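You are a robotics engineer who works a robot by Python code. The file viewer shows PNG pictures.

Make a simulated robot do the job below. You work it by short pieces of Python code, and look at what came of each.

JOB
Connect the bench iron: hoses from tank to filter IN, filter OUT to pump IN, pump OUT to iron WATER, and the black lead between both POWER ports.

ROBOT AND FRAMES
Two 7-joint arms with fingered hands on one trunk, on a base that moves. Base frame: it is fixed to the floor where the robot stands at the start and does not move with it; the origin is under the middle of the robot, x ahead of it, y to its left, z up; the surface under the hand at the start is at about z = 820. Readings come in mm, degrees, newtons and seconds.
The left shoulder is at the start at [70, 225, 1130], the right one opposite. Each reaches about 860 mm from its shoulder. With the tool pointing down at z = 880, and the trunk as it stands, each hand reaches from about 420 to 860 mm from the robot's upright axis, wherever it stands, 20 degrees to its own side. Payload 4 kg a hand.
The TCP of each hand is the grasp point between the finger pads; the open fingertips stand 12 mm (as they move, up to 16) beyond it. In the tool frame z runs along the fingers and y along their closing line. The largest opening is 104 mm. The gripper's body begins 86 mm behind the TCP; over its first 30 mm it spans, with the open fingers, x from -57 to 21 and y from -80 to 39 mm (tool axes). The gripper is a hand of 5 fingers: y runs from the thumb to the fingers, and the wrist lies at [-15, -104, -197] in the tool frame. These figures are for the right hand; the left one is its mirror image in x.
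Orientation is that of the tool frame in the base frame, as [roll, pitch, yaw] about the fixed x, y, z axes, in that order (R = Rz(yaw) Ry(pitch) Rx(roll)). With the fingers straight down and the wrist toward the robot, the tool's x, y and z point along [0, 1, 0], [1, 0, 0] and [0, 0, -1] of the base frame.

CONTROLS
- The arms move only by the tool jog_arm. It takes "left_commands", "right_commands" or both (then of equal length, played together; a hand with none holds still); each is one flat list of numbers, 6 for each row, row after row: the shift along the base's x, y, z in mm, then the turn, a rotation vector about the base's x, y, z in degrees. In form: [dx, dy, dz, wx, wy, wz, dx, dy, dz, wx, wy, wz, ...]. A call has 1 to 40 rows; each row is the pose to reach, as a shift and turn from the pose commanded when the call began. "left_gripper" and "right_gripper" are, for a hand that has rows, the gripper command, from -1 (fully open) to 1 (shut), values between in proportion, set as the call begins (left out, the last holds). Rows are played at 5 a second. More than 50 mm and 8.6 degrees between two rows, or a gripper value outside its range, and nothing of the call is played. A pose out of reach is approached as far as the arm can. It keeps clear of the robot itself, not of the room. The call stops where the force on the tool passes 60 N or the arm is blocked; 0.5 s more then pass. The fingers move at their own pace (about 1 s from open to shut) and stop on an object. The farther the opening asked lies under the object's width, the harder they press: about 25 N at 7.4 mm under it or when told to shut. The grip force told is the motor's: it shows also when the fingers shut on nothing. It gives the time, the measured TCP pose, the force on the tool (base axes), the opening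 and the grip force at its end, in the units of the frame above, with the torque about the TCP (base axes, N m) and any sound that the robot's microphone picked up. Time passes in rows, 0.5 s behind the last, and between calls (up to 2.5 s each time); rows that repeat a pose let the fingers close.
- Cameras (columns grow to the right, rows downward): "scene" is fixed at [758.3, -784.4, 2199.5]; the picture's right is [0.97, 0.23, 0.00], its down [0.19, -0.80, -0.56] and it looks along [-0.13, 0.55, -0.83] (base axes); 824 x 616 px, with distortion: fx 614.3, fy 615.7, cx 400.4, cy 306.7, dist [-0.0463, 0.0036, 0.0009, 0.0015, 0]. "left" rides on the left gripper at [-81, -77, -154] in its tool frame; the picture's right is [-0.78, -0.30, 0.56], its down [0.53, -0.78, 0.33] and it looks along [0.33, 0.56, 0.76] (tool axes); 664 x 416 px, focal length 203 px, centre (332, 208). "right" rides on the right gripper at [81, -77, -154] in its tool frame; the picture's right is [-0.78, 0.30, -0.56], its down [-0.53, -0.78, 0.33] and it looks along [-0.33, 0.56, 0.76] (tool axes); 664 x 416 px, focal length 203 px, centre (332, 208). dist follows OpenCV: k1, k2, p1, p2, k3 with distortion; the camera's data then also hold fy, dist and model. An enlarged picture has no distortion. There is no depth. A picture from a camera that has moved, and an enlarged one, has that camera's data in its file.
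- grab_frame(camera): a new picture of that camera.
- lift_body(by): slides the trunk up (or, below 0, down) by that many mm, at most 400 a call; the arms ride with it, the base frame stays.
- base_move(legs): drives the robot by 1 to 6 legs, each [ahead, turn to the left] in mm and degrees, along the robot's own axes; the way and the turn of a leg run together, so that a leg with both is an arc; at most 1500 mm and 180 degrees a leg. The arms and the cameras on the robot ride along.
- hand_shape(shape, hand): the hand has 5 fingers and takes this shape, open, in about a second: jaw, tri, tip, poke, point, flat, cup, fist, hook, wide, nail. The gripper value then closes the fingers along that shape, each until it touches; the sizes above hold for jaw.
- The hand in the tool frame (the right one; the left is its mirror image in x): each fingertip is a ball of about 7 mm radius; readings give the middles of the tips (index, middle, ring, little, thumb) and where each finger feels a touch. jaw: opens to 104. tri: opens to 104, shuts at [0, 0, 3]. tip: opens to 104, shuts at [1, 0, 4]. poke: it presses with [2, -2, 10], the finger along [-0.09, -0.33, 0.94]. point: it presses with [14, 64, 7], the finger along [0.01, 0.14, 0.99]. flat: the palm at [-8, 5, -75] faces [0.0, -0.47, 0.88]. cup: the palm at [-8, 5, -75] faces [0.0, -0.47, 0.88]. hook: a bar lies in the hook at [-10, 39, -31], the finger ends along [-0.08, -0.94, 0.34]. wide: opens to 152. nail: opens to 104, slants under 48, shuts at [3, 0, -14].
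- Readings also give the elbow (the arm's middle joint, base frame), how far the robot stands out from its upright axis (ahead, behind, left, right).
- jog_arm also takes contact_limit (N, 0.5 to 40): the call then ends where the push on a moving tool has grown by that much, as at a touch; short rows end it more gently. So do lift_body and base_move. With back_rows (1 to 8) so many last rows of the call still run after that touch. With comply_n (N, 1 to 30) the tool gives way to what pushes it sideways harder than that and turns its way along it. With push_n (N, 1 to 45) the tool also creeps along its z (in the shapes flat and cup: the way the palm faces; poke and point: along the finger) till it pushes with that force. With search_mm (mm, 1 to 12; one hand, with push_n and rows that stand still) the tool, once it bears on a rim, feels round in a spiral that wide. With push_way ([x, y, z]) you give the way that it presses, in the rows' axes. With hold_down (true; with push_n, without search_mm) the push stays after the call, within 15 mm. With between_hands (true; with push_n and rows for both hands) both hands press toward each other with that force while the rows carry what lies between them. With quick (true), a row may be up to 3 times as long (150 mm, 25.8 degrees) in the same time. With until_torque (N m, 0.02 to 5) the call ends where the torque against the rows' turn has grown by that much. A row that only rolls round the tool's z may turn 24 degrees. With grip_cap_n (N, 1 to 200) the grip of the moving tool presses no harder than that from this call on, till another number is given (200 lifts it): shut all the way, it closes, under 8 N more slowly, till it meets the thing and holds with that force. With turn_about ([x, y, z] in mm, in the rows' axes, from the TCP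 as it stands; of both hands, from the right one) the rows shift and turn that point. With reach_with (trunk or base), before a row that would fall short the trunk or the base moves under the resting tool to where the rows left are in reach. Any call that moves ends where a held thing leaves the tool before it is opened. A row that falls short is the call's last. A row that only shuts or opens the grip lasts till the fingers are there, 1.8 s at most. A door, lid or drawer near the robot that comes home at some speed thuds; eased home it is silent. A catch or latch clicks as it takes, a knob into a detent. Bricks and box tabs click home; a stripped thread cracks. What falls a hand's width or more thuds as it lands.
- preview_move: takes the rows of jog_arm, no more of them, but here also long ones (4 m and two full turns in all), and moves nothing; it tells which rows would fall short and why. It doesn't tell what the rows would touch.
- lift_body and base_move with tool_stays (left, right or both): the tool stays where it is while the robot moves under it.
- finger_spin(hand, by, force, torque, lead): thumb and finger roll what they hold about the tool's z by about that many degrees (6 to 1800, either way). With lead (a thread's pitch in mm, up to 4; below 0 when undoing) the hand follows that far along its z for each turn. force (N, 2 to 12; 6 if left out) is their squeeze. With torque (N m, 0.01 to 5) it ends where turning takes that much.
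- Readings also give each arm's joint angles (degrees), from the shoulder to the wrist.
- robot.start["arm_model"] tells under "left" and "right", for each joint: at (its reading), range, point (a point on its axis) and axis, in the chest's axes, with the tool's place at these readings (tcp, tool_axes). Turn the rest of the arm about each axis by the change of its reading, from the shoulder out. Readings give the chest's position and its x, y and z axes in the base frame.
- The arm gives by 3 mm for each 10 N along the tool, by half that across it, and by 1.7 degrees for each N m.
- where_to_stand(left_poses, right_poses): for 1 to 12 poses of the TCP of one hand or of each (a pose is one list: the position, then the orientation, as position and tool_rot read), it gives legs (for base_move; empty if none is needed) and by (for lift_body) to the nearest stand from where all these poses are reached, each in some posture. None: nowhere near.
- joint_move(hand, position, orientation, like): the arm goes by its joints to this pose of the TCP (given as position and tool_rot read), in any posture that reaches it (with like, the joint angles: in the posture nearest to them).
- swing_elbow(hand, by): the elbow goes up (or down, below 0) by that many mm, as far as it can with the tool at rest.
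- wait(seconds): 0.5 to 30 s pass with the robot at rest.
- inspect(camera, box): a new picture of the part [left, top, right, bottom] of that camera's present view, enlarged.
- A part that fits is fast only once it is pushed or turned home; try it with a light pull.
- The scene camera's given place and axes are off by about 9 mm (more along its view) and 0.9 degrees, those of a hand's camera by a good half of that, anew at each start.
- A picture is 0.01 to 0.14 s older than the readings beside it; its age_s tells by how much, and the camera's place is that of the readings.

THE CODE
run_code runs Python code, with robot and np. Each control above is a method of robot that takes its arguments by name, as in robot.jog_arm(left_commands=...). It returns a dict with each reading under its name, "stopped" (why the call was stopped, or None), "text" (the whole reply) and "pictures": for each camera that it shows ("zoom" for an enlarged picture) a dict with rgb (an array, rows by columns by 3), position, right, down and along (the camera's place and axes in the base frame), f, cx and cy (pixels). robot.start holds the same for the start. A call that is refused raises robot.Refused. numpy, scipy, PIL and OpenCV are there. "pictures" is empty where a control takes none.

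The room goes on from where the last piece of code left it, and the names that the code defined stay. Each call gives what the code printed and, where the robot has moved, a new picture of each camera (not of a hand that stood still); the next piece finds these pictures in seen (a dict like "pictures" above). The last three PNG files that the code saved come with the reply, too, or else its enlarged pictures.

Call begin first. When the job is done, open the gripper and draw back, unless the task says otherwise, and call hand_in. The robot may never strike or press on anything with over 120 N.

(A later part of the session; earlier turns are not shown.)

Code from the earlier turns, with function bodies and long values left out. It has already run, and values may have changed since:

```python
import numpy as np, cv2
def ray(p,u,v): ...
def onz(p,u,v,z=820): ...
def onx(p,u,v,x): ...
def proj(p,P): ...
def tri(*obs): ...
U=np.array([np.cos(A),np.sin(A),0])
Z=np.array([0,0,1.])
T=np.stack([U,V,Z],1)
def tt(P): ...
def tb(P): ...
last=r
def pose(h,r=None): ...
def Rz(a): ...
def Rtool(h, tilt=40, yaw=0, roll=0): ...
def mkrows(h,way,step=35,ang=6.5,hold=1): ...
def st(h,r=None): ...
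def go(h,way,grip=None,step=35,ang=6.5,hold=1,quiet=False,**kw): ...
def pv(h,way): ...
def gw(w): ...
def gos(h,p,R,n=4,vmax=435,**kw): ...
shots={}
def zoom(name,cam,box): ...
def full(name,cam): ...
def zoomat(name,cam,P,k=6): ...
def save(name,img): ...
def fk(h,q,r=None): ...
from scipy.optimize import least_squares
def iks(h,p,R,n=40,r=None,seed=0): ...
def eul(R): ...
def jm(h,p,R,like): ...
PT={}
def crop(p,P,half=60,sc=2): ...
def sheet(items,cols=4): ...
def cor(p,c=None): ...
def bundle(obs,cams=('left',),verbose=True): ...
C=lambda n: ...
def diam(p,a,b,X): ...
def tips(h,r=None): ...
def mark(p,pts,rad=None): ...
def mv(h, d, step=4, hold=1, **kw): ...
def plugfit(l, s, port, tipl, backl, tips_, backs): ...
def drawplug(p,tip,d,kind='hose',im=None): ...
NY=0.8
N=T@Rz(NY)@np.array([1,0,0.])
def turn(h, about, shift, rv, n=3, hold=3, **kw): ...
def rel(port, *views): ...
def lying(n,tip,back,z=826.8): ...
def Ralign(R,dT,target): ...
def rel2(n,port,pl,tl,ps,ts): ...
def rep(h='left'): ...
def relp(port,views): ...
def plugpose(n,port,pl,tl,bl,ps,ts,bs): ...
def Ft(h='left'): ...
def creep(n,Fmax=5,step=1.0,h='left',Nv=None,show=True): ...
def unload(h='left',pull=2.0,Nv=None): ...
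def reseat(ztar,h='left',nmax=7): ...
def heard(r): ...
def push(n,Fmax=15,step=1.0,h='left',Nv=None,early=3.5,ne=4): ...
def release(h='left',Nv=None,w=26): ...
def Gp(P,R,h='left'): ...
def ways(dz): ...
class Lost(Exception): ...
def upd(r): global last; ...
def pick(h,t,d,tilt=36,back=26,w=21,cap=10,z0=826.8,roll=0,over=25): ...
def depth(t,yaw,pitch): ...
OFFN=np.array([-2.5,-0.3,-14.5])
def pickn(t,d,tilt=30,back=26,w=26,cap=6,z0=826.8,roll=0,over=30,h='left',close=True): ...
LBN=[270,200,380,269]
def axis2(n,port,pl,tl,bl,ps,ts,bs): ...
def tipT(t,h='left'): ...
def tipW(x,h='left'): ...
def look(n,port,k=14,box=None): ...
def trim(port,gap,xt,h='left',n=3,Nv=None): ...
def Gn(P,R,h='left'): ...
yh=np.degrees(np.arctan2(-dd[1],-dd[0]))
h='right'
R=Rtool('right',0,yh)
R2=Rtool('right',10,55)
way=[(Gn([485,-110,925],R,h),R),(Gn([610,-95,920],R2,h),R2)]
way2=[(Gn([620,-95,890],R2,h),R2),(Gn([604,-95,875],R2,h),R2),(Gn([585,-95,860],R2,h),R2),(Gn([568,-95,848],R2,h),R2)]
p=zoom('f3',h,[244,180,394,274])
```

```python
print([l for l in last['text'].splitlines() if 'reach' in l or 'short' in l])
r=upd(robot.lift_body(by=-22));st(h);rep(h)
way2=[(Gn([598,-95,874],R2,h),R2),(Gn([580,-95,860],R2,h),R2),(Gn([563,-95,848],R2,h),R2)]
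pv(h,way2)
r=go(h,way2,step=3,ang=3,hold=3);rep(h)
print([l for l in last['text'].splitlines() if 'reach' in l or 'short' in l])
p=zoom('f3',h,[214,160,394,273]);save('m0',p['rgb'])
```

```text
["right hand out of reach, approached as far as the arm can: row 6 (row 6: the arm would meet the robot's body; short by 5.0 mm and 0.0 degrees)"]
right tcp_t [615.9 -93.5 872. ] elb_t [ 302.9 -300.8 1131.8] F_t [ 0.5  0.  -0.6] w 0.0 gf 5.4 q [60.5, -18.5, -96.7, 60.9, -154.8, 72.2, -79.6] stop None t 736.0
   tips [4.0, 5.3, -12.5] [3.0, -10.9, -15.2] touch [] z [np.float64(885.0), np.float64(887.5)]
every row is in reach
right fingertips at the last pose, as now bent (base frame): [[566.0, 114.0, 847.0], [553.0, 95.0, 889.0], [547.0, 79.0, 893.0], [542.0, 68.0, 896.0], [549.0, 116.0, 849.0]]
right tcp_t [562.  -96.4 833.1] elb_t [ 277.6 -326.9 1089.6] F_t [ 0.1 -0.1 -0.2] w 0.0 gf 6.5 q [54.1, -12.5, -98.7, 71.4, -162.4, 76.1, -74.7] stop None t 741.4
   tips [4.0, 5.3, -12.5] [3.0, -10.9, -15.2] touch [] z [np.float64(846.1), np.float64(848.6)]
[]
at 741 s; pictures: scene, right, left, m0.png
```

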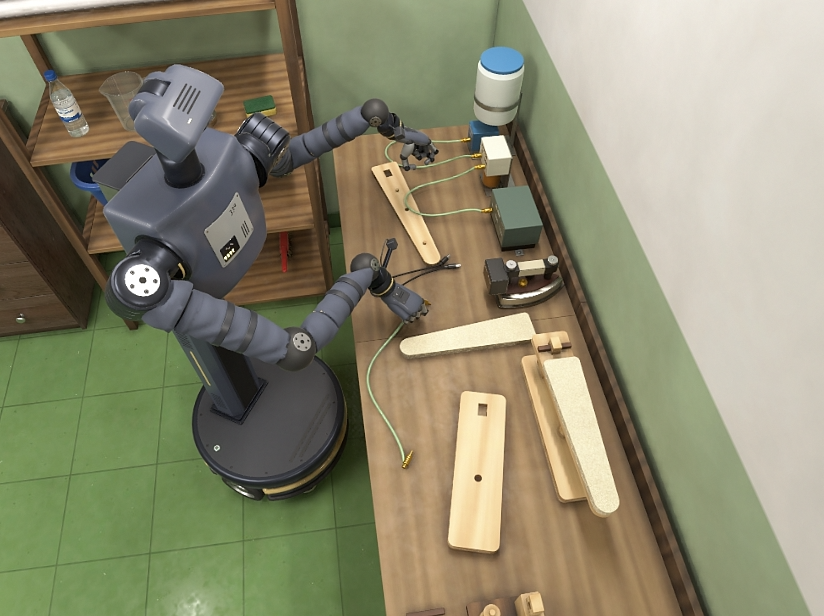

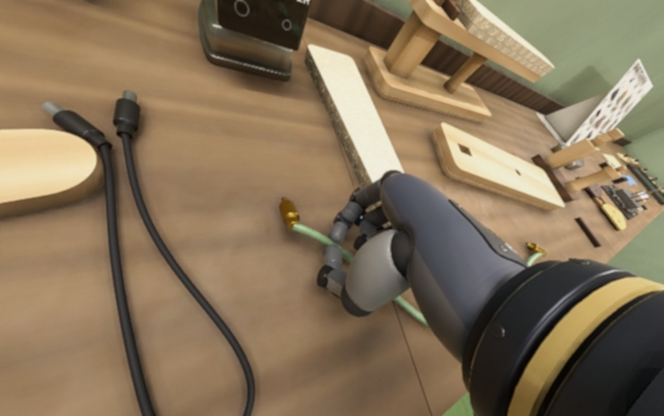

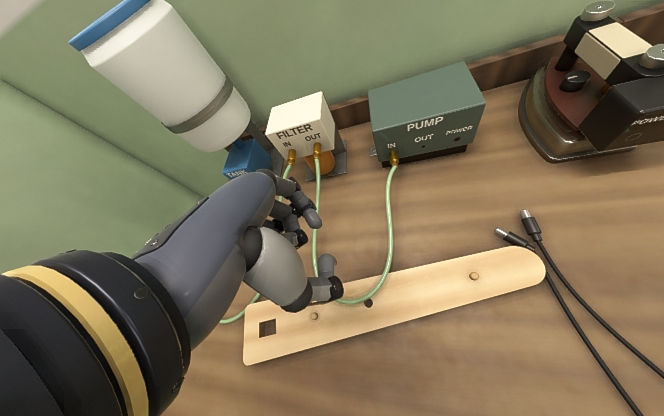

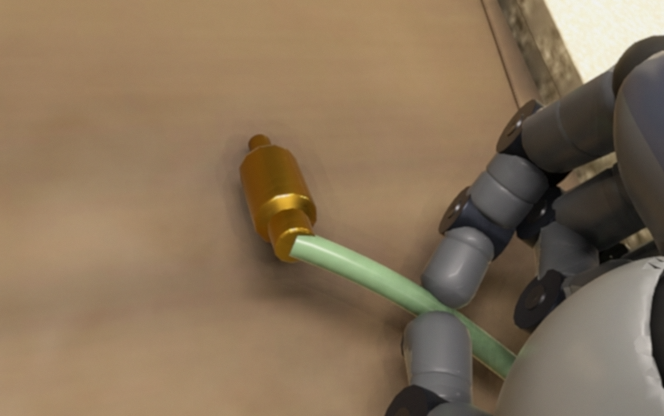

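```python
r=mv(h,[0,0,-13],step=2,hold=2,contact_limit=2);rep(h)
r=mv(h,[0,0,0],grip=gw(24),hold=6,quiet=True)
r=mv(h,[0,0,70],step=10,hold=1)
R=Rtool('right',0,50)
way=[(tb([450,-250,1000]),Rtool('right',0,60)),(tb([300,-620,1100]),R)]
pv(h,way)
r=go(h,way,step=35)
p=zoomat('a','scene',tb([610,-70,827]),k=8);save('m',p['rgb'])
```

```text
right tcp_t [563.5 -94.6 820.4] elb_t [ 277.2 -320.5 1087.6] F_t [-0.1  0.  -0.2] w 0.0 gf 5.9 q [53.2, -13.0, -99.6, 69.3, -163.0, 74.4, -74.2] stop None t 743.4
   tips [4.0, 5.3, -12.5] [3.0, -10.9, -15.2] touch [] z [np.float64(833.4), np.float64(835.9)]
right tcp_t [562.3 -96.9 890.8] elb_t [ 286.3 -335.6 1114.2] F_t [ 0.7 -0.2 -0.4] w 23.6 gf 0.1 q [58.6, -11.3, -94.6, 79.2, -158.7, 83.3, -76.5] stop None t 747.4
every row is in reach
right fingertips at the last pose, as now bent (base frame): [[523.0, -473.0, 1114.0], [498.0, -476.0, 1147.0], [489.0, -491.0, 1156.0], [485.0, -501.0, 1162.0], [486.0, -460.0, 1115.0]]
right tcp_t [ 301.4 -619.6 1098.5] elb_t [ -98.9 -580.3 1274.2] F_t [-0.1  0.1 -0.2] w 23.6 gf 0.1 q [84.9, 81.4, -80.7, 119.5, -115.9, 69.1, -129.5] stop None t 751.8
at 752 s; pictures: scene, right, m.png
```

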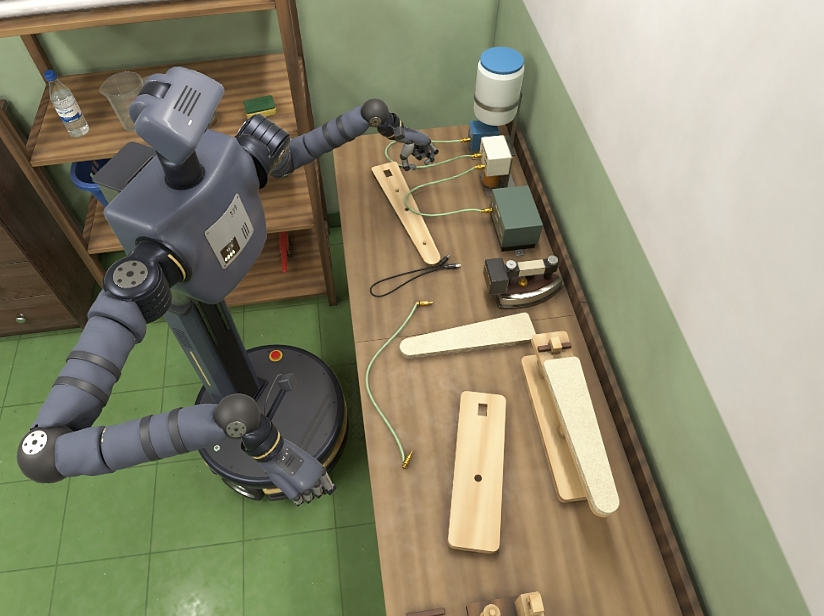

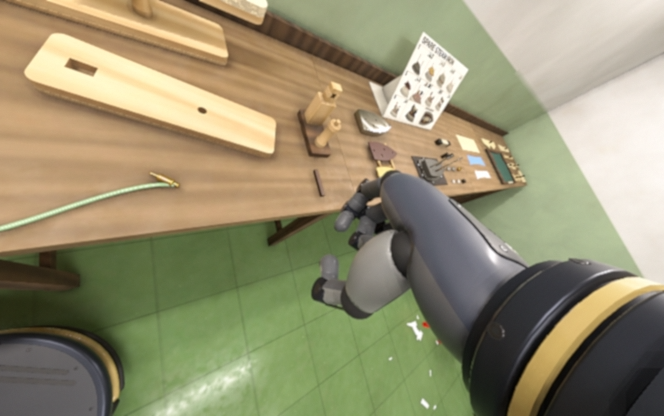

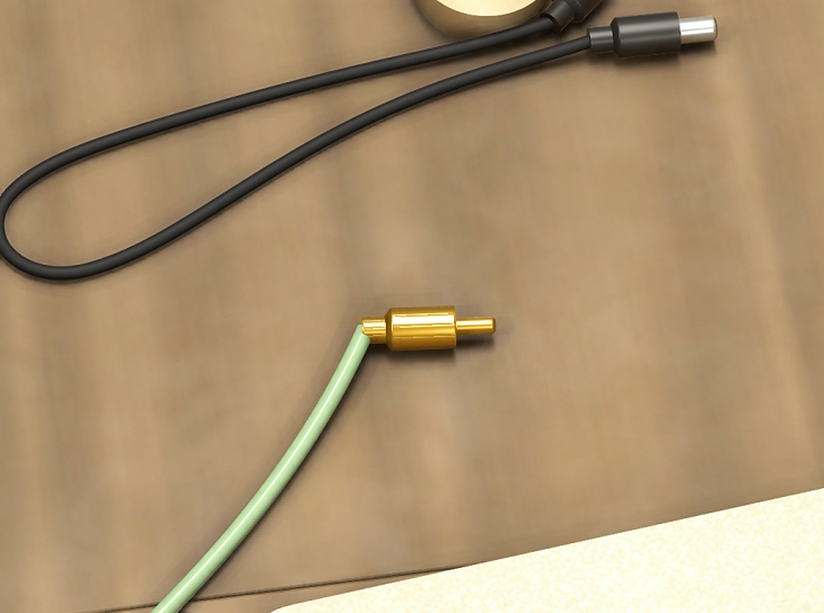

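```python
h='left'
t,d,yaw=lying('a',(495,325),(362,331))
R=Rtool('left',17,yaw+3,2);G=t-d*26.5
way=[(tb([640,120,990]),Rtool('left',17,-40)),(G-R@OFFN+Z*110,R),(G-R@OFFN+Z*25,R)]
pv(h,way)
r=go(h,way,step=30,grip=gw(26),hold=3)
print([l for l in last['text'].splitlines() if 'reach' in l or 'short' in l])
p=zoom('a','left',LBN);save('m',drawplug(p,t,d))
```

```text
tip [626.  -63.7 826.8] len 45.58019963233513 yaw -4.346293551487466
left hand would fall short: row 10, 11, 12, 13 (row 10: the arm would meet the robot's body; short by 7.0 mm and 1.0 degrees; another posture of the arm reaches the last pose; with reach_with the robot looks for a place from which the rows are in reach)
left fingertips at the last pose, as now bent (base frame): [[573.0, 179.0, 852.0], [563.0, 148.0, 879.0], [548.0, 139.0, 883.0], [536.0, 133.0, 885.0], [589.0, 139.0, 851.0]]
left tcp_t [607.6 -22.9 937.9] elb_t [291.8  28.5 966.5] F_t [0.2 0.2 0.5] w 26.6 gf 0.1 q [11.6, -8.7, -3.9, 111.2, -56.7, -115.4, 93.4] stop None t 754.6
["left hand out of reach, approached as far as the arm can: row 12 (row 12: the arm would meet the robot's body; short by 13.0 mm and 3.0 degrees)"]
at 755 s; pictures: scene, left, m.png
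```

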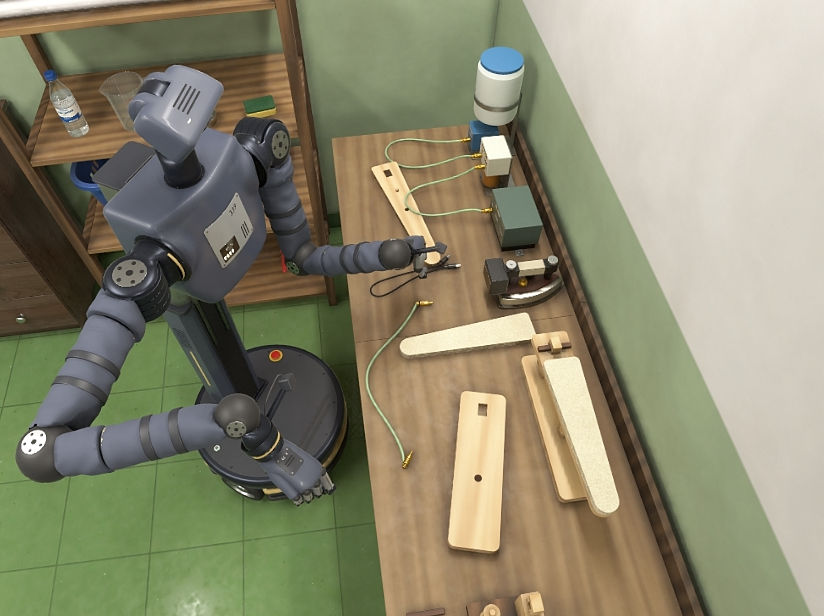

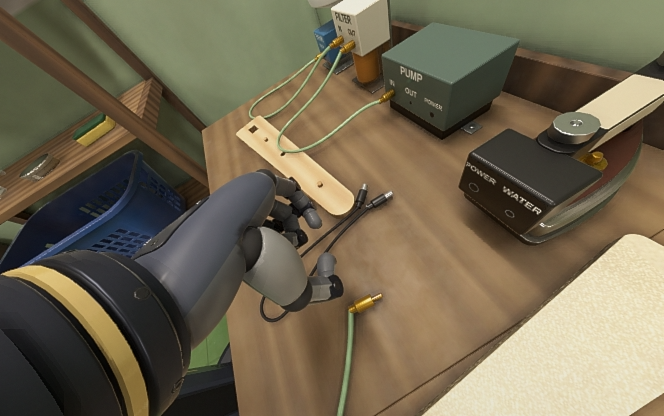

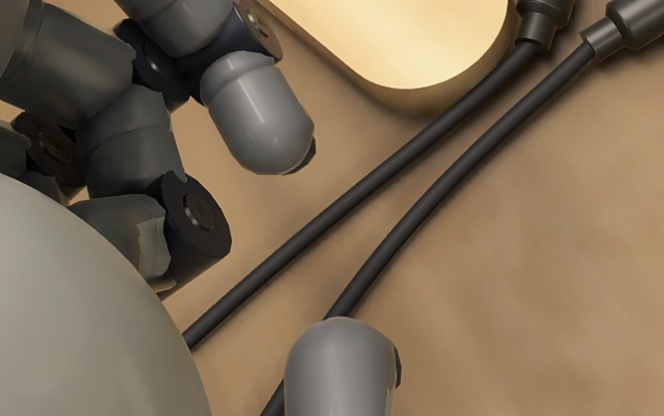

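```python
r=upd(robot.lift_body(by=90,tool_stays='left'));st('left')
way=[(G-R@OFFN+Z*60,R),(G-R@OFFN,R)]
pv(h,way)
R3=Rtool('left',30,5,2)
pv(h,way+[(G-R@OFFN+Z*60,R),(Gn([700,100,900],R3),R3),(Gn([795,167,865],R3),R3)])
```

```text
left tcp_t [607.6 -22.5 935.4] elb_t [ 263.4   39.3 1047.8] F_t [ 0.6  0.2 -0.5] w 26.6 gf 0.1 q [5.8, -9.2, -1.7, 100.7, -52.6, -103.4, 105.3] stop None t 756.6
every row is in reach
left fingertips at the last pose, as now bent (base frame): [[573.0, 179.0, 828.0], [563.0, 148.0, 855.0], [548.0, 139.0, 859.0], [536.0, 134.0, 861.0], [589.0, 140.0, 827.0]]
every row is in reach
left fingertips at the last pose, as now bent (base frame): [[671.0, 462.0, 866.0], [659.0, 428.0, 888.0], [644.0, 417.0, 887.0], [633.0, 410.0, 887.0], [690.0, 425.0, 866.0]]
at 757 s; pictures: scene, right
```

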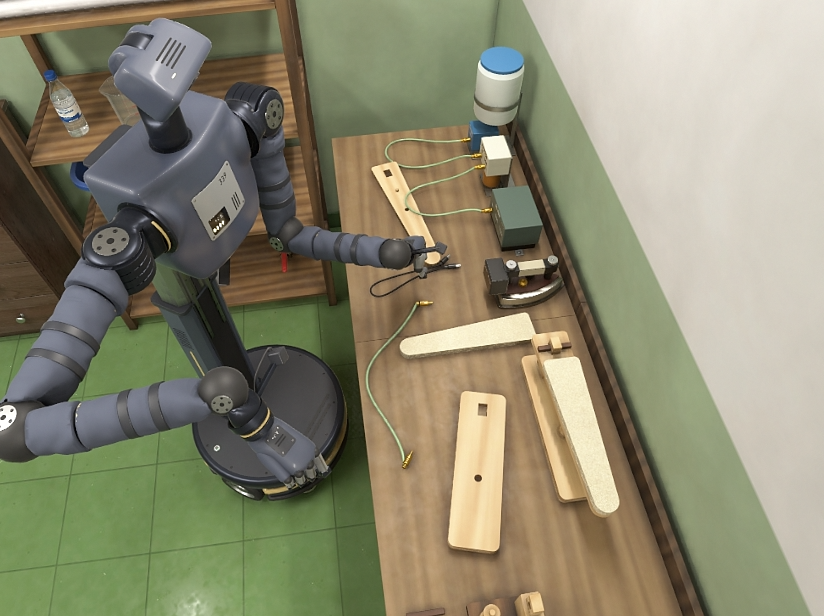

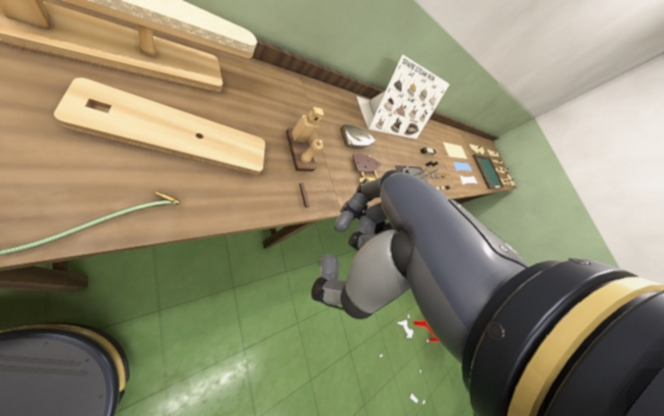

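```python
def short(): 
    s=[l for l in last['text'].splitlines() if 'reach' in l or 'short' in l]
    if s: print(s)
    return bool(s)
r=go(h,[(G-R@OFFN+Z*60,R),(G-R@OFFN+Z*22,R)],step=15,hold=3);short()
p=zoom('a','left',LBN);save('m',drawplug(p,t,d))
```

```text
left tcp_t [601.6 -61.2 835.1] elb_t [ 321.8   54.4 1051.3] F_t [-0.  -0.1 -0.1] w 26.6 gf 0.0 q [12.9, -1.0, -16.3, 74.2, -36.0, -104.5, 137.7] stop None t 758.9
at 759 s; pictures: scene, left, m.png
```

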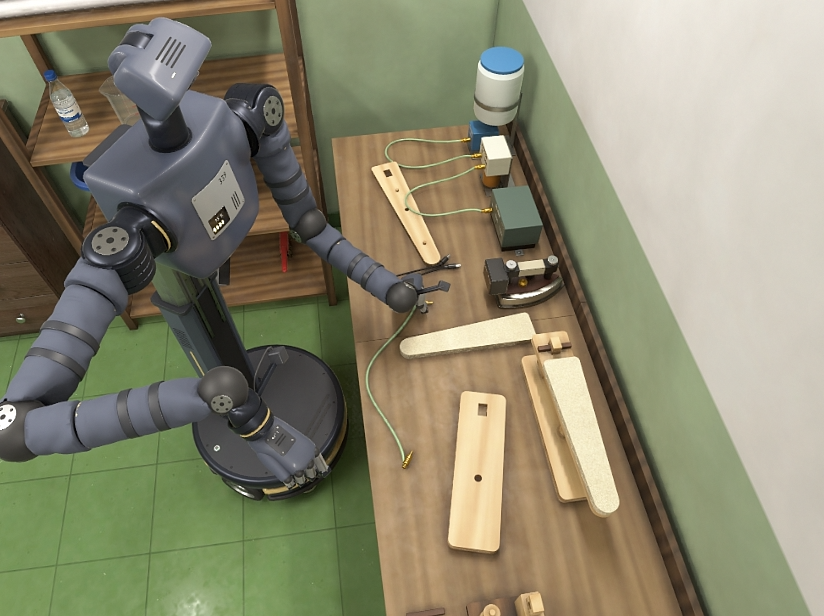

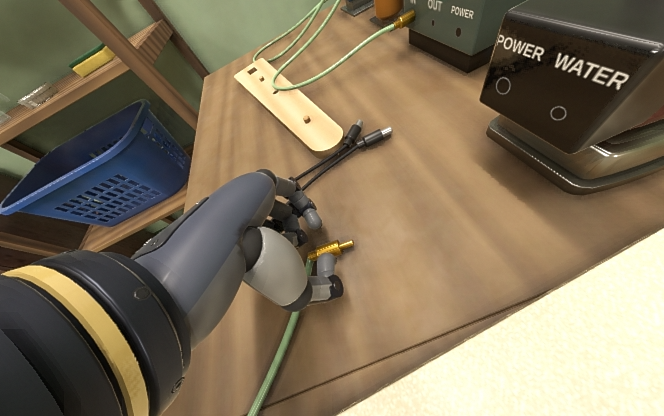

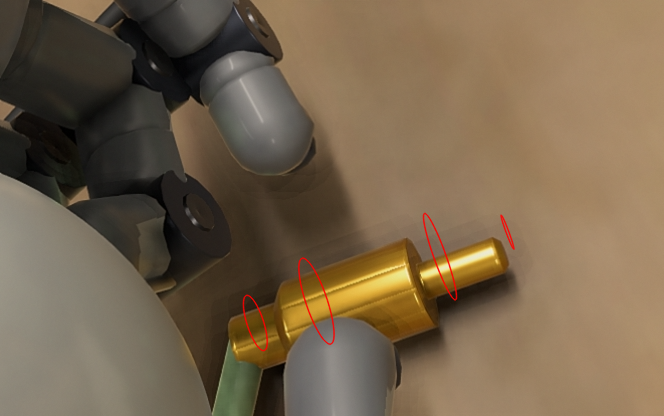

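```python
t,d,yaw=lying('a',(503,254),(238,345))
def grab(t,d,tilt=17,roll=2,back=26.5,dyaw=0,z0=826.8,w=26):
    d2=T@Rz(dyaw)@tt(d);G=t-d*back
    r=pickn(G+d2*back,d2,tilt=tilt,roll=roll,back=back,over=20,close=False,z0=z0,w=w)
    r=mv('left',[0,0,0],hold=10,grip=1,grip_cap_n=5,push_n=2.5,push_way=[0,0,-1]);rep()
    ims=[(zoom('tmp','left',LBN)['rgb'][60:380,140:560],'5')]
    r=mv('left',[0,0,8],step=2,hold=2);rep()
    ims.append((zoom('tmp','left',LBN)['rgb'][60:380,140:560],'up'))
    save('m',sheet(ims,2))
def tighten():
    ims=[]
    for c in (10,16,200):
        r=mv('left',[0,0,0],hold=5,grip=1,grip_cap_n=c,quiet=True);print(r['left_gripper_width'],r['left_finger_force']);rep()
        ims.append((zoom('tmp','left',LBN)['rgb'][60:380,140:560],str(c)))
    save('m2',sheet(ims,3))
grab(t,d,dyaw=3)
tighten()
```

```text
tip [623.3 -67.  826.8] len 46.14973789989193 yaw -5.144008232963363
G [596.9 -64.6 826.8] [array([597.6, -44.7, 829.2]), array([595.5, -86. , 828.5])]
   tips [-1.8, 20.7, -13.5] [-1.5, -20.6, -14.3] touch [] z [np.float64(829.2), np.float64(828.5)]
left tcp_t [599.2 -66.7 813.2] elb_t [ 317.4   49.7 1055.1] F_t [-0.  -0.5  2.8] w 9.9 gf 4.4 q [13.3, -1.8, -16.5, 69.4, -36.2, -100.7, 139.8] stop None t 767.1
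   tips [-2.6, 11.0, -12.8] [-3.2, -14.0, -16.4] touch [(0, [-2.7, 7.1, -14.0]), (4, [-3.6, -8.7, -14.8])] z [np.float64(826.6), np.float64(829.3)]
left tcp_t [597.8 -65.3 820.2] elb_t [ 324.1   61.6 1055.3] F_t [-0.   0.1  0.1] w 10.0 gf 4.9 q [13.6, 0.3, -19.5, 71.3, -33.0, -103.2, 140.6] stop None t 768.4
   tips [-3.0, 10.3, -14.5] [-1.3, -13.4, -14.9] touch [(0, [-3.4, 6.1, -13.7]), (4, [-3.8, -8.6, -15.3])] z [np.float64(835.3), np.float64(834.3)]
8.2 10.0
   tips [-5.4, 10.0, -13.0] [-1.3, -13.4, -14.9] touch [(0, [-3.9, 6.1, -14.1]), (4, [-2.5, -8.7, -14.3])] z [np.float64(834.5), np.float64(834.2)]
8.2 15.6
   tips [-3.7, 10.1, -13.5] [-1.3, -13.4, -14.9] touch [(0, [-2.8, 6.7, -14.1]), (4, [-2.5, -9.4, -15.5])] z [np.float64(834.4), np.float64(834.2)]
7.3 25.3
   tips [-3.6, 10.9, -13.4] [-2.2, -12.8, -14.7] touch [(0, [-2.6, 5.6, -14.1]), (4, [-2.9, -8.3, -15.4])] z [np.float64(834.3), np.float64(834.3)]
at 772 s; pictures: scene, left, m0.png, m.png, m2.png
```

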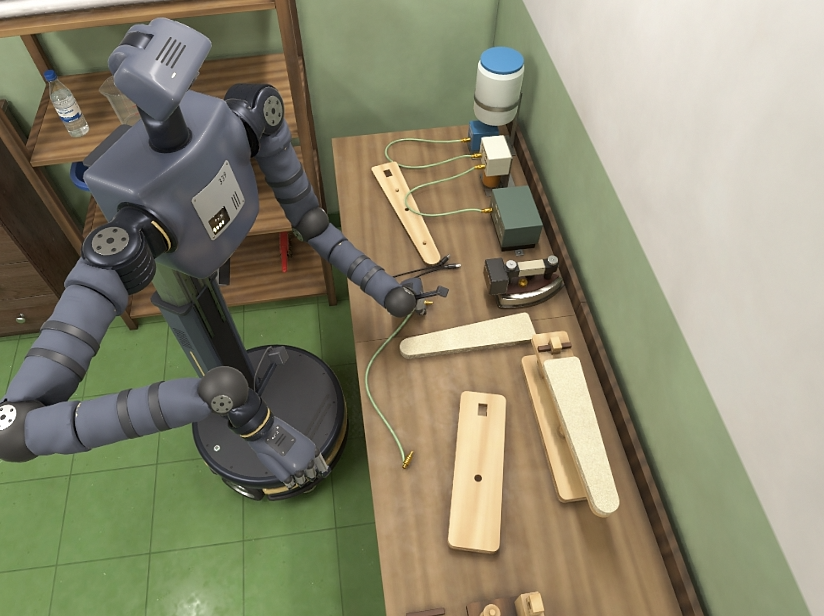

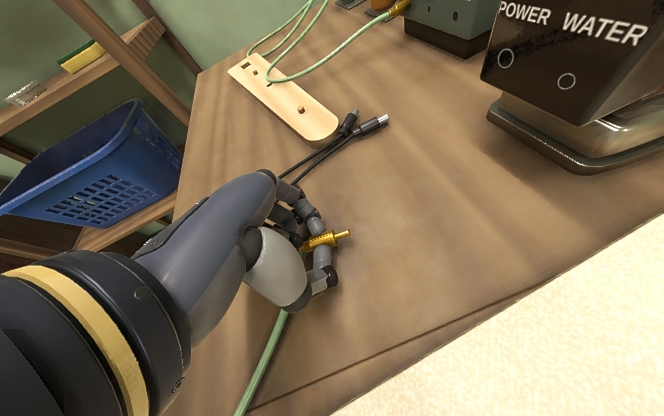

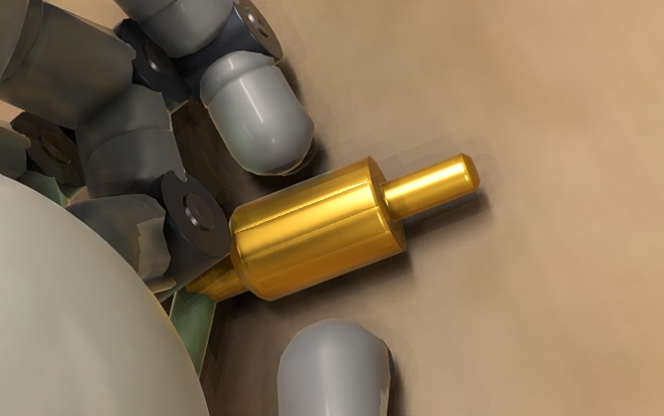

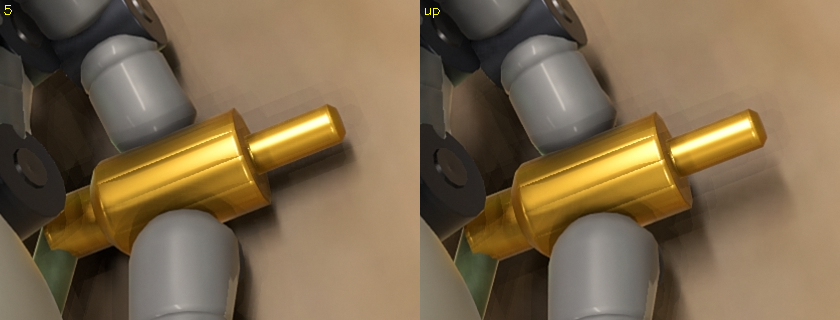

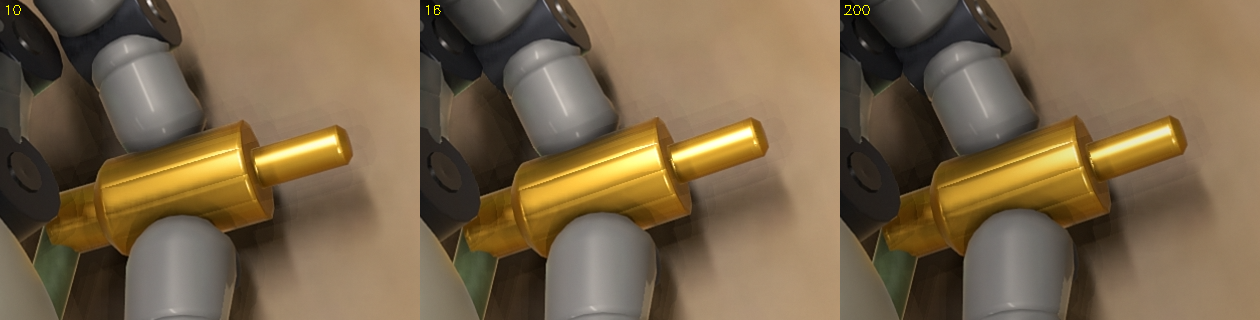

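```python
R1=Rtool('left',17,-15,2);R2=Rtool('left',17,-40,2)
way=[(Gn([590,-60,880],R1),R1),(Gn([530,100,900],R2),R2),(Gn([510,260,900],R2),R2)]
pv(h,way)
r=go(h,way,step=11,ang=3,hold=2);short();rep()
```

```text
every row is in reach
left fingertips at the last pose, as now bent (base frame): [[387.0, 437.0, 901.0], [360.0, 431.0, 939.0], [342.0, 436.0, 941.0], [330.0, 439.0, 942.0], [378.0, 416.0, 901.0]]
left tcp_t [514.  260.6 886.3] elb_t [ 216.8  417.3 1238. ] F_t [-0.2 -0.  -0.1] w 7.2 gf 25.3 q [-59.3, 47.0, 8.2, 121.0, -13.4, -62.1, 131.4] stop None t 780.2
   tips [-3.6, 10.9, -13.4] [-2.2, -12.8, -14.7] touch [(0, [-3.3, 6.3, -13.6]), (4, [-3.2, -9.0, -14.7])] z [np.float64(900.5), np.float64(900.6)]
at 780 s; pictures: scene, left
```

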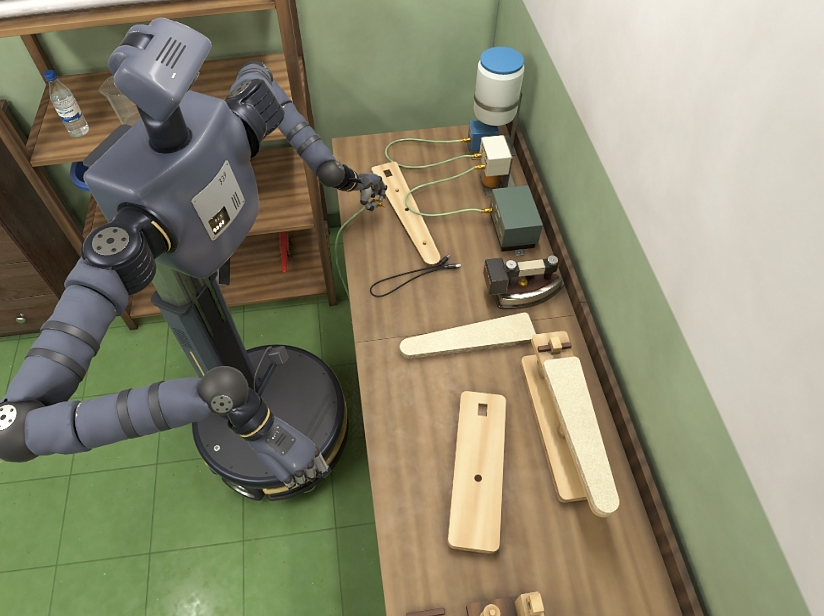

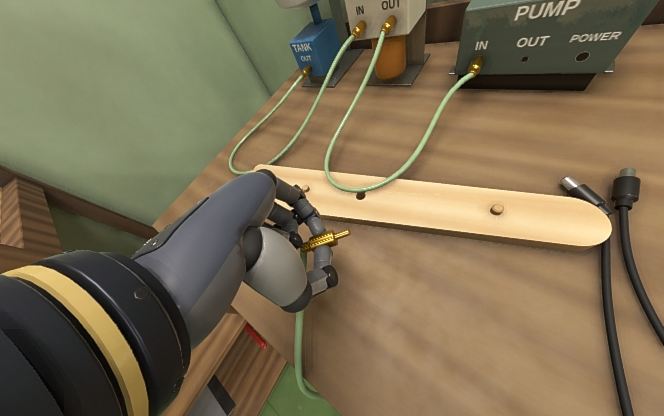

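```python
R1=Rtool('left',30,-45,2);R2=Rtool('left',50,-55,2);R3=Rtool('left',68,-60,2)
way=[(Gn([560,170,1080],R1),R1),(Gn([590,50,1280],R2),R2),(Gn([610,-70,1450],R3),R3)]
pv(h,way)
for P,RR in way: print([np.round(q) for q in iks('left',P,RR,n=8)])
R=Rtool('right',20,100)
wr=[(tb([330,-480,1100]),R)]
pv('right',wr)
r=go('right',wr,step=30)
p=zoomat('a','right',tb([400,50,550]),k=2);save('m',p['rgb'])
```

```text
left hand would fall short: row 6, 7, 8, 9, 10, 11, 12, 13, 14, 15, 16, 17, 18, 19, 20 (row 6: joint 4 at its end (1 is at the shoulder); short by 27.0 mm and 2.0 degrees; another posture of the arm reaches the last pose; with reach_with the robot looks for a place from which the rows are in reach)
left fingertips at the last pose, as now bent (base frame): [[601.0, 162.0, 1450.0], [557.0, 180.0, 1456.0], [547.0, 187.0, 1443.0], [539.0, 193.0, 1434.0], [585.0, 145.0, 1449.0]]
[]
[]
[array([  -8.,  117.,   36.,  143., -129.,   71.,  -13.]), array([ 97.,  71., -61., 143.,  46., -94., 147.]), array([  61.,  -23.,   18.,  143.,  150.,  115., -141.]), array([   8.,  142.,   11.,  143.,   47.,  -49., -172.]), array([  61.,  -23.,   18.,  143.,  -30., -115.,   39.])]
right hand would fall short: row 8, 9 (row 8: joint 7 at its end (1 is at the shoulder); short by 10.0 mm and 6.0 degrees; another posture of the arm reaches the last pose; with reach_with the robot looks for a place from which the rows are in reach)
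right fingertips at the last pose, as now bent (base frame): [[499.0, -320.0, 1115.0], [490.0, -349.0, 1142.0], [497.0, -367.0, 1145.0], [503.0, -378.0, 1147.0], [465.0, -340.0, 1116.0]]
right tcp_t [ 323.9 -500.9 1115.5] elb_t [ -83.6 -581.3 1321.8] F_t [0.2 0.  0.3] w 23.6 gf 0.2 q [52.9, 76.7, -60.2, 115.7, -88.2, 50.7, -172.5] stop None t 787.7
at 788 s; pictures: scene, right, m.png
```

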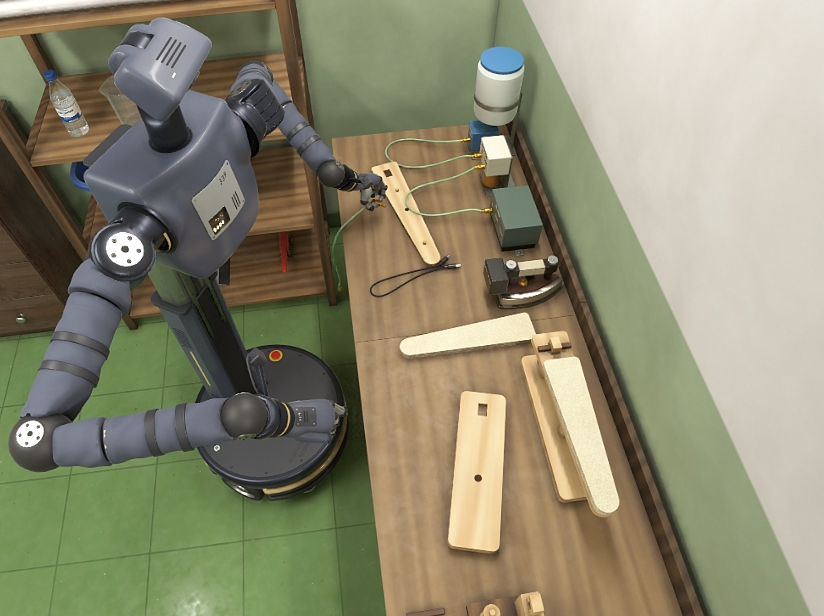

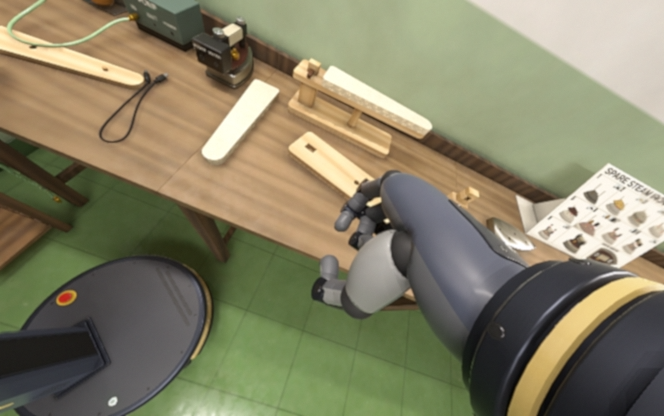

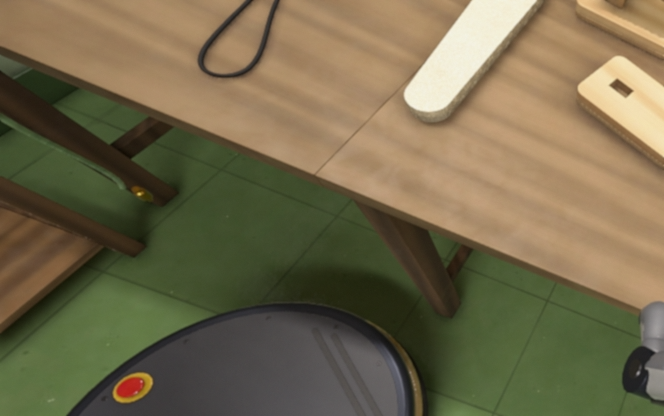

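```python
port=PT['pout']
R1=Rtool('left',20,-25,2);R2=Rtool('left',26,-5,4);R3=Rtool('left',30,7,6)
way=[(Gn([620,200,905],R1),R1),(Gn([740,170,890],R2),R2),(Gn(tt(port)+[-50,0,-5],R3),R3)]
pv(h,way)
r=go(h,way[:2],step=8,ang=3,hold=0,contact_limit=6);short();rep()
r=go(h,way[2:],step=6,ang=3,hold=4,contact_limit=6);short();rep()
p=zoom('h1','left',LBN);save('m',mark(p,[port]))
p=zoomat('h1s','scene',port-U*25,k=14);save('m2',mark(p,[port]))
```

```text
every row is in reach
left fingertips at the last pose, as now bent (base frame): [[679.0, 453.0, 861.0], [658.0, 423.0, 892.0], [642.0, 414.0, 889.0], [631.0, 407.0, 888.0], [687.0, 432.0, 859.0]]
left tcp_t [744.6 168.7 874.7] elb_t [ 376.6  236.2 1089.2] F_t [-0.2  0.7  0.2] w 6.4 gf 24.7 q [6.6, 31.8, -10.6, 81.0, -15.0, -87.0, 132.5] stop None t 801.3
   tips [-3.4, 10.4, -12.8] [-2.2, -12.8, -14.7] touch [(0, [-3.2, 5.9, -12.8]), (4, [-2.5, -9.7, -13.9])] z [np.float64(888.4), np.float64(888.0)]
left tcp_t [799.6 171.2 847.2] elb_t [ 437.2  153.4 1101.2] F_t [-0.6  0.3 -0.1] w 6.3 gf 24.9 q [24.4, 24.5, -12.9, 51.0, -23.5, -81.5, 143.1] stop None t 805.1
   tips [-3.4, 10.4, -12.8] [-2.2, -12.8, -14.7] touch [(0, [-2.9, 6.5, -13.7]), (4, [-3.1, -8.9, -13.8])] z [np.float64(861.0), np.float64(859.6)]
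at 806 s; pictures: scene, left, m.png, m2.png
```

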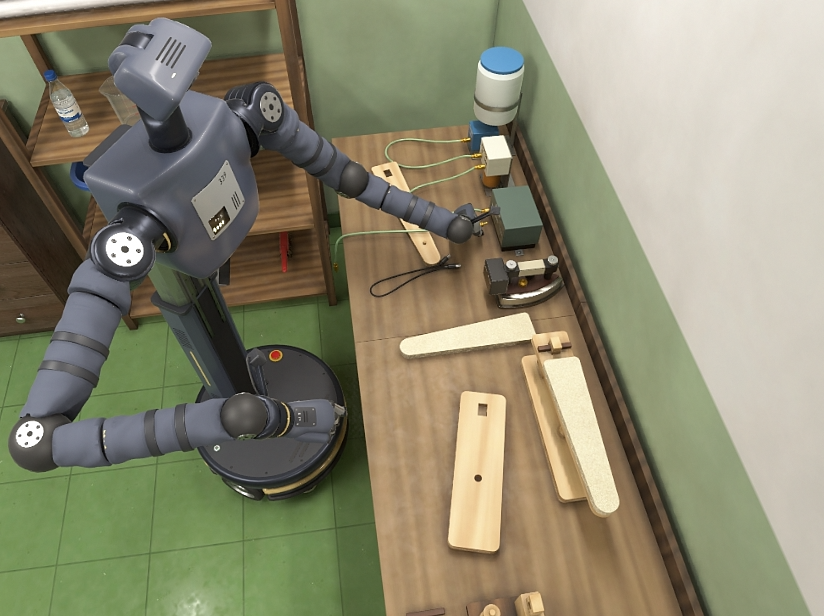

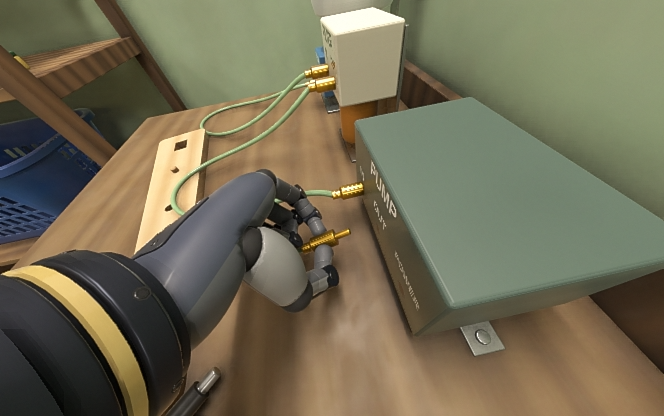

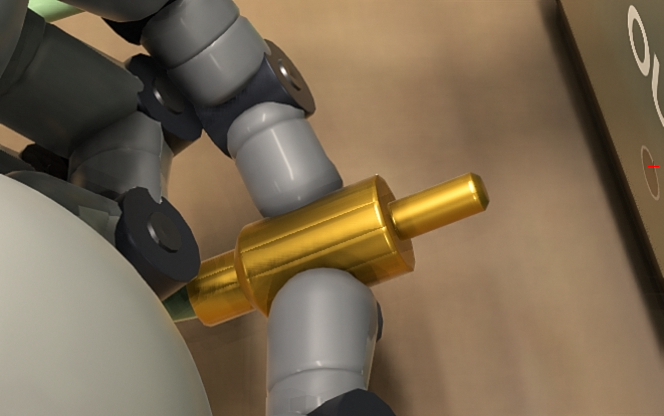

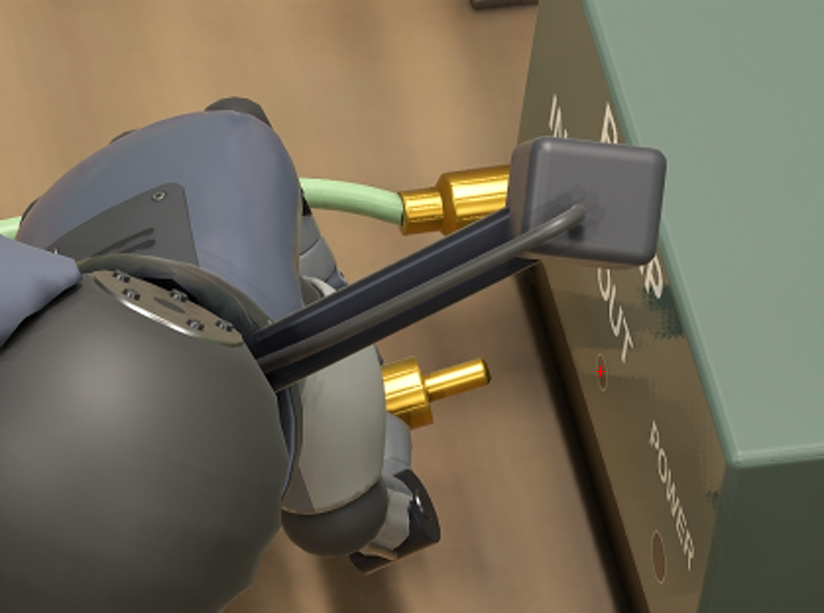

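```python
for sl in (.26,.29):
    t,yw,pt=axis2('h1',port,(651,172),(481,190),(197,293),(601,372),(488,371),(388,371+100*sl))
t,yw,pt=axis2('h1',port,(651,172),(481,190),(197,293),(601,372),(488,371),(388,398.5));depth(t,yw,pt)
d=T@Rz(yw)@np.array([np.cos(np.radians(pt)),0,np.sin(np.radians(pt))])
xt=tipT(t);dT=pose('left')[1].T@d
r=turn('left',t,tt(port-N*6-t),[0,0,NY-yw],n=6);rep()
look('h2',port)
```

```text
tip-port [-24.9  -0.6   4.7] [0.2, 0.2] yaw 7.1 pitch 5.1
tip-port [-24.9  -0.6   4.7] [0.2, 0.2] yaw 0.4 pitch 15.6
tip-port [-24.9  -0.6   4.7] [0.2, 0.2] yaw 3.8 pitch 10.3
grip from tip 26.9 axis minus tips [-0.7 -3.   5.1]
left tcp_t [820.7 172.3 842.5] elb_t [ 445.5  144.8 1109. ] F_t [-0.3  0.1 -0.8] w 6.3 gf 25.0 q [27.8, 24.5, -14.0, 44.2, -23.9, -75.6, 142.2] stop None t 809.8
   tips [-3.6, 9.0, -12.7] [-2.4, -12.4, -15.7] touch [(0, [-2.2, 6.1, -13.5]), (4, [-3.4, -9.2, -14.2])] z [np.float64(856.2), np.float64(855.9)]
at 810 s; pictures: scene, left, m.png, m2.png
```

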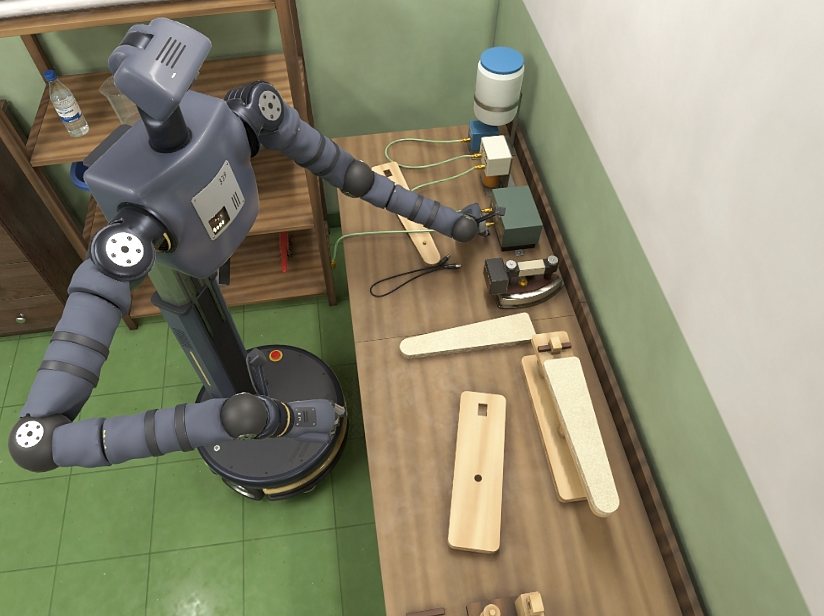

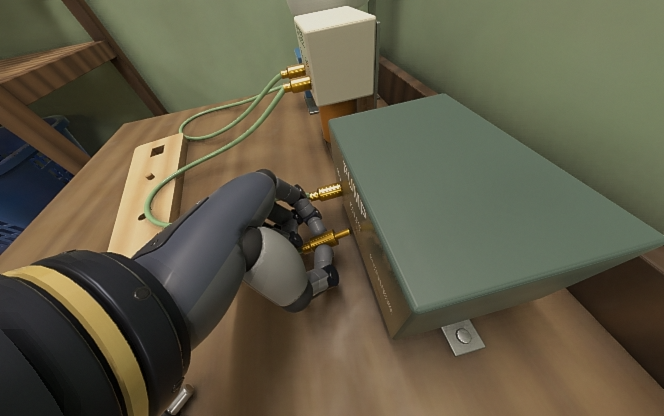

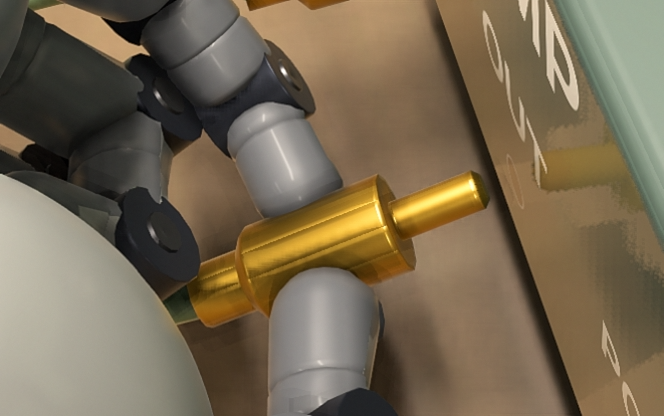

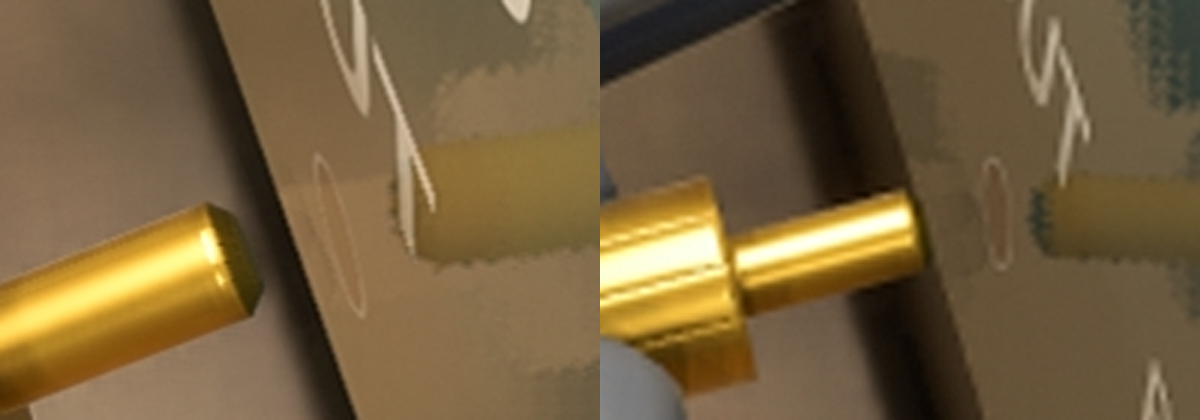

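```python
def rel4(n,port,pl,tl,ml,ps,ts,ms,Nv=None):
    Nv=N if Nv is None else Nv
    f=lambda s,q,o:np.array(shots[s]['org'])+(np.array(q)-[o,0]+.5)/3-.5
    obs=[]
    for s,o,pp,tp,mp in ((n,0,pl,tl,ml),(n+'s',600,ps,ts,ms)):
        if pp is None: continue
        q=C(s);e=proj(q,port)-f(s,pp,o)
        if tp is not None: obs.append((q,f(s,tp,o)+e,0))
        if mp is not None: obs.append((q,f(s,mp,o)+e,1))
    def F(x):
        return np.concatenate([proj(q,port+(x-2*m*(x@Nv)*Nv))-px for q,px,m in obs])
    s=least_squares(F,np.zeros(3));J=s.jac;cov=np.linalg.inv(J.T@J)
    print('tip-port',tt(s.x),'res',np.round(s.fun,1),'sd',np.sqrt(np.diag(T.T@cov@T)));return tt(s.x)
e=rel2('h2',port,(341,236),(250,255),(997,214),(925,226))
e=rel4('h2',port,(341,236),(250,255),(400,220),(997,214),(925,226),(1037,221))
print([tt(x) for x in tips('left')])
```

```text
tip-port [-4.   2.5 -3.5] [0.1, 0.1]
tip-port [-3.9  2.7 -4.1] res [-0.1  0.3  0.6 -0.9  0.7  1.5 -0.9 -0.8] sd [0.1 0.3 0.4]
[array([817. , 179.6, 856.2]), array([816.1, 157.9, 855.9])]
at 810 s; pictures: none, as the robot has not moved
```

```python
xt=tipT(port+tb(e))
r=turn('left',tipW(xt),-e-tt(N)*3.0,[0,4,1],n=5);print(tt(tipW(xt)-port))
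look('h2',port)
```

```text
left tcp_t [818.3 169.8 848. ] elb_t [ 460.5  139.1 1116. ] F_t [-0.7  0.2 -0.2] w 6.4 gf 25.0 q [30.1, 24.2, -13.4, 42.9, -22.4, -78.4, 138.1] stop None t 813.1
[-5.1  0.5 -0.1]
at 813 s; pictures: scene, left, m.png, m2.png
```

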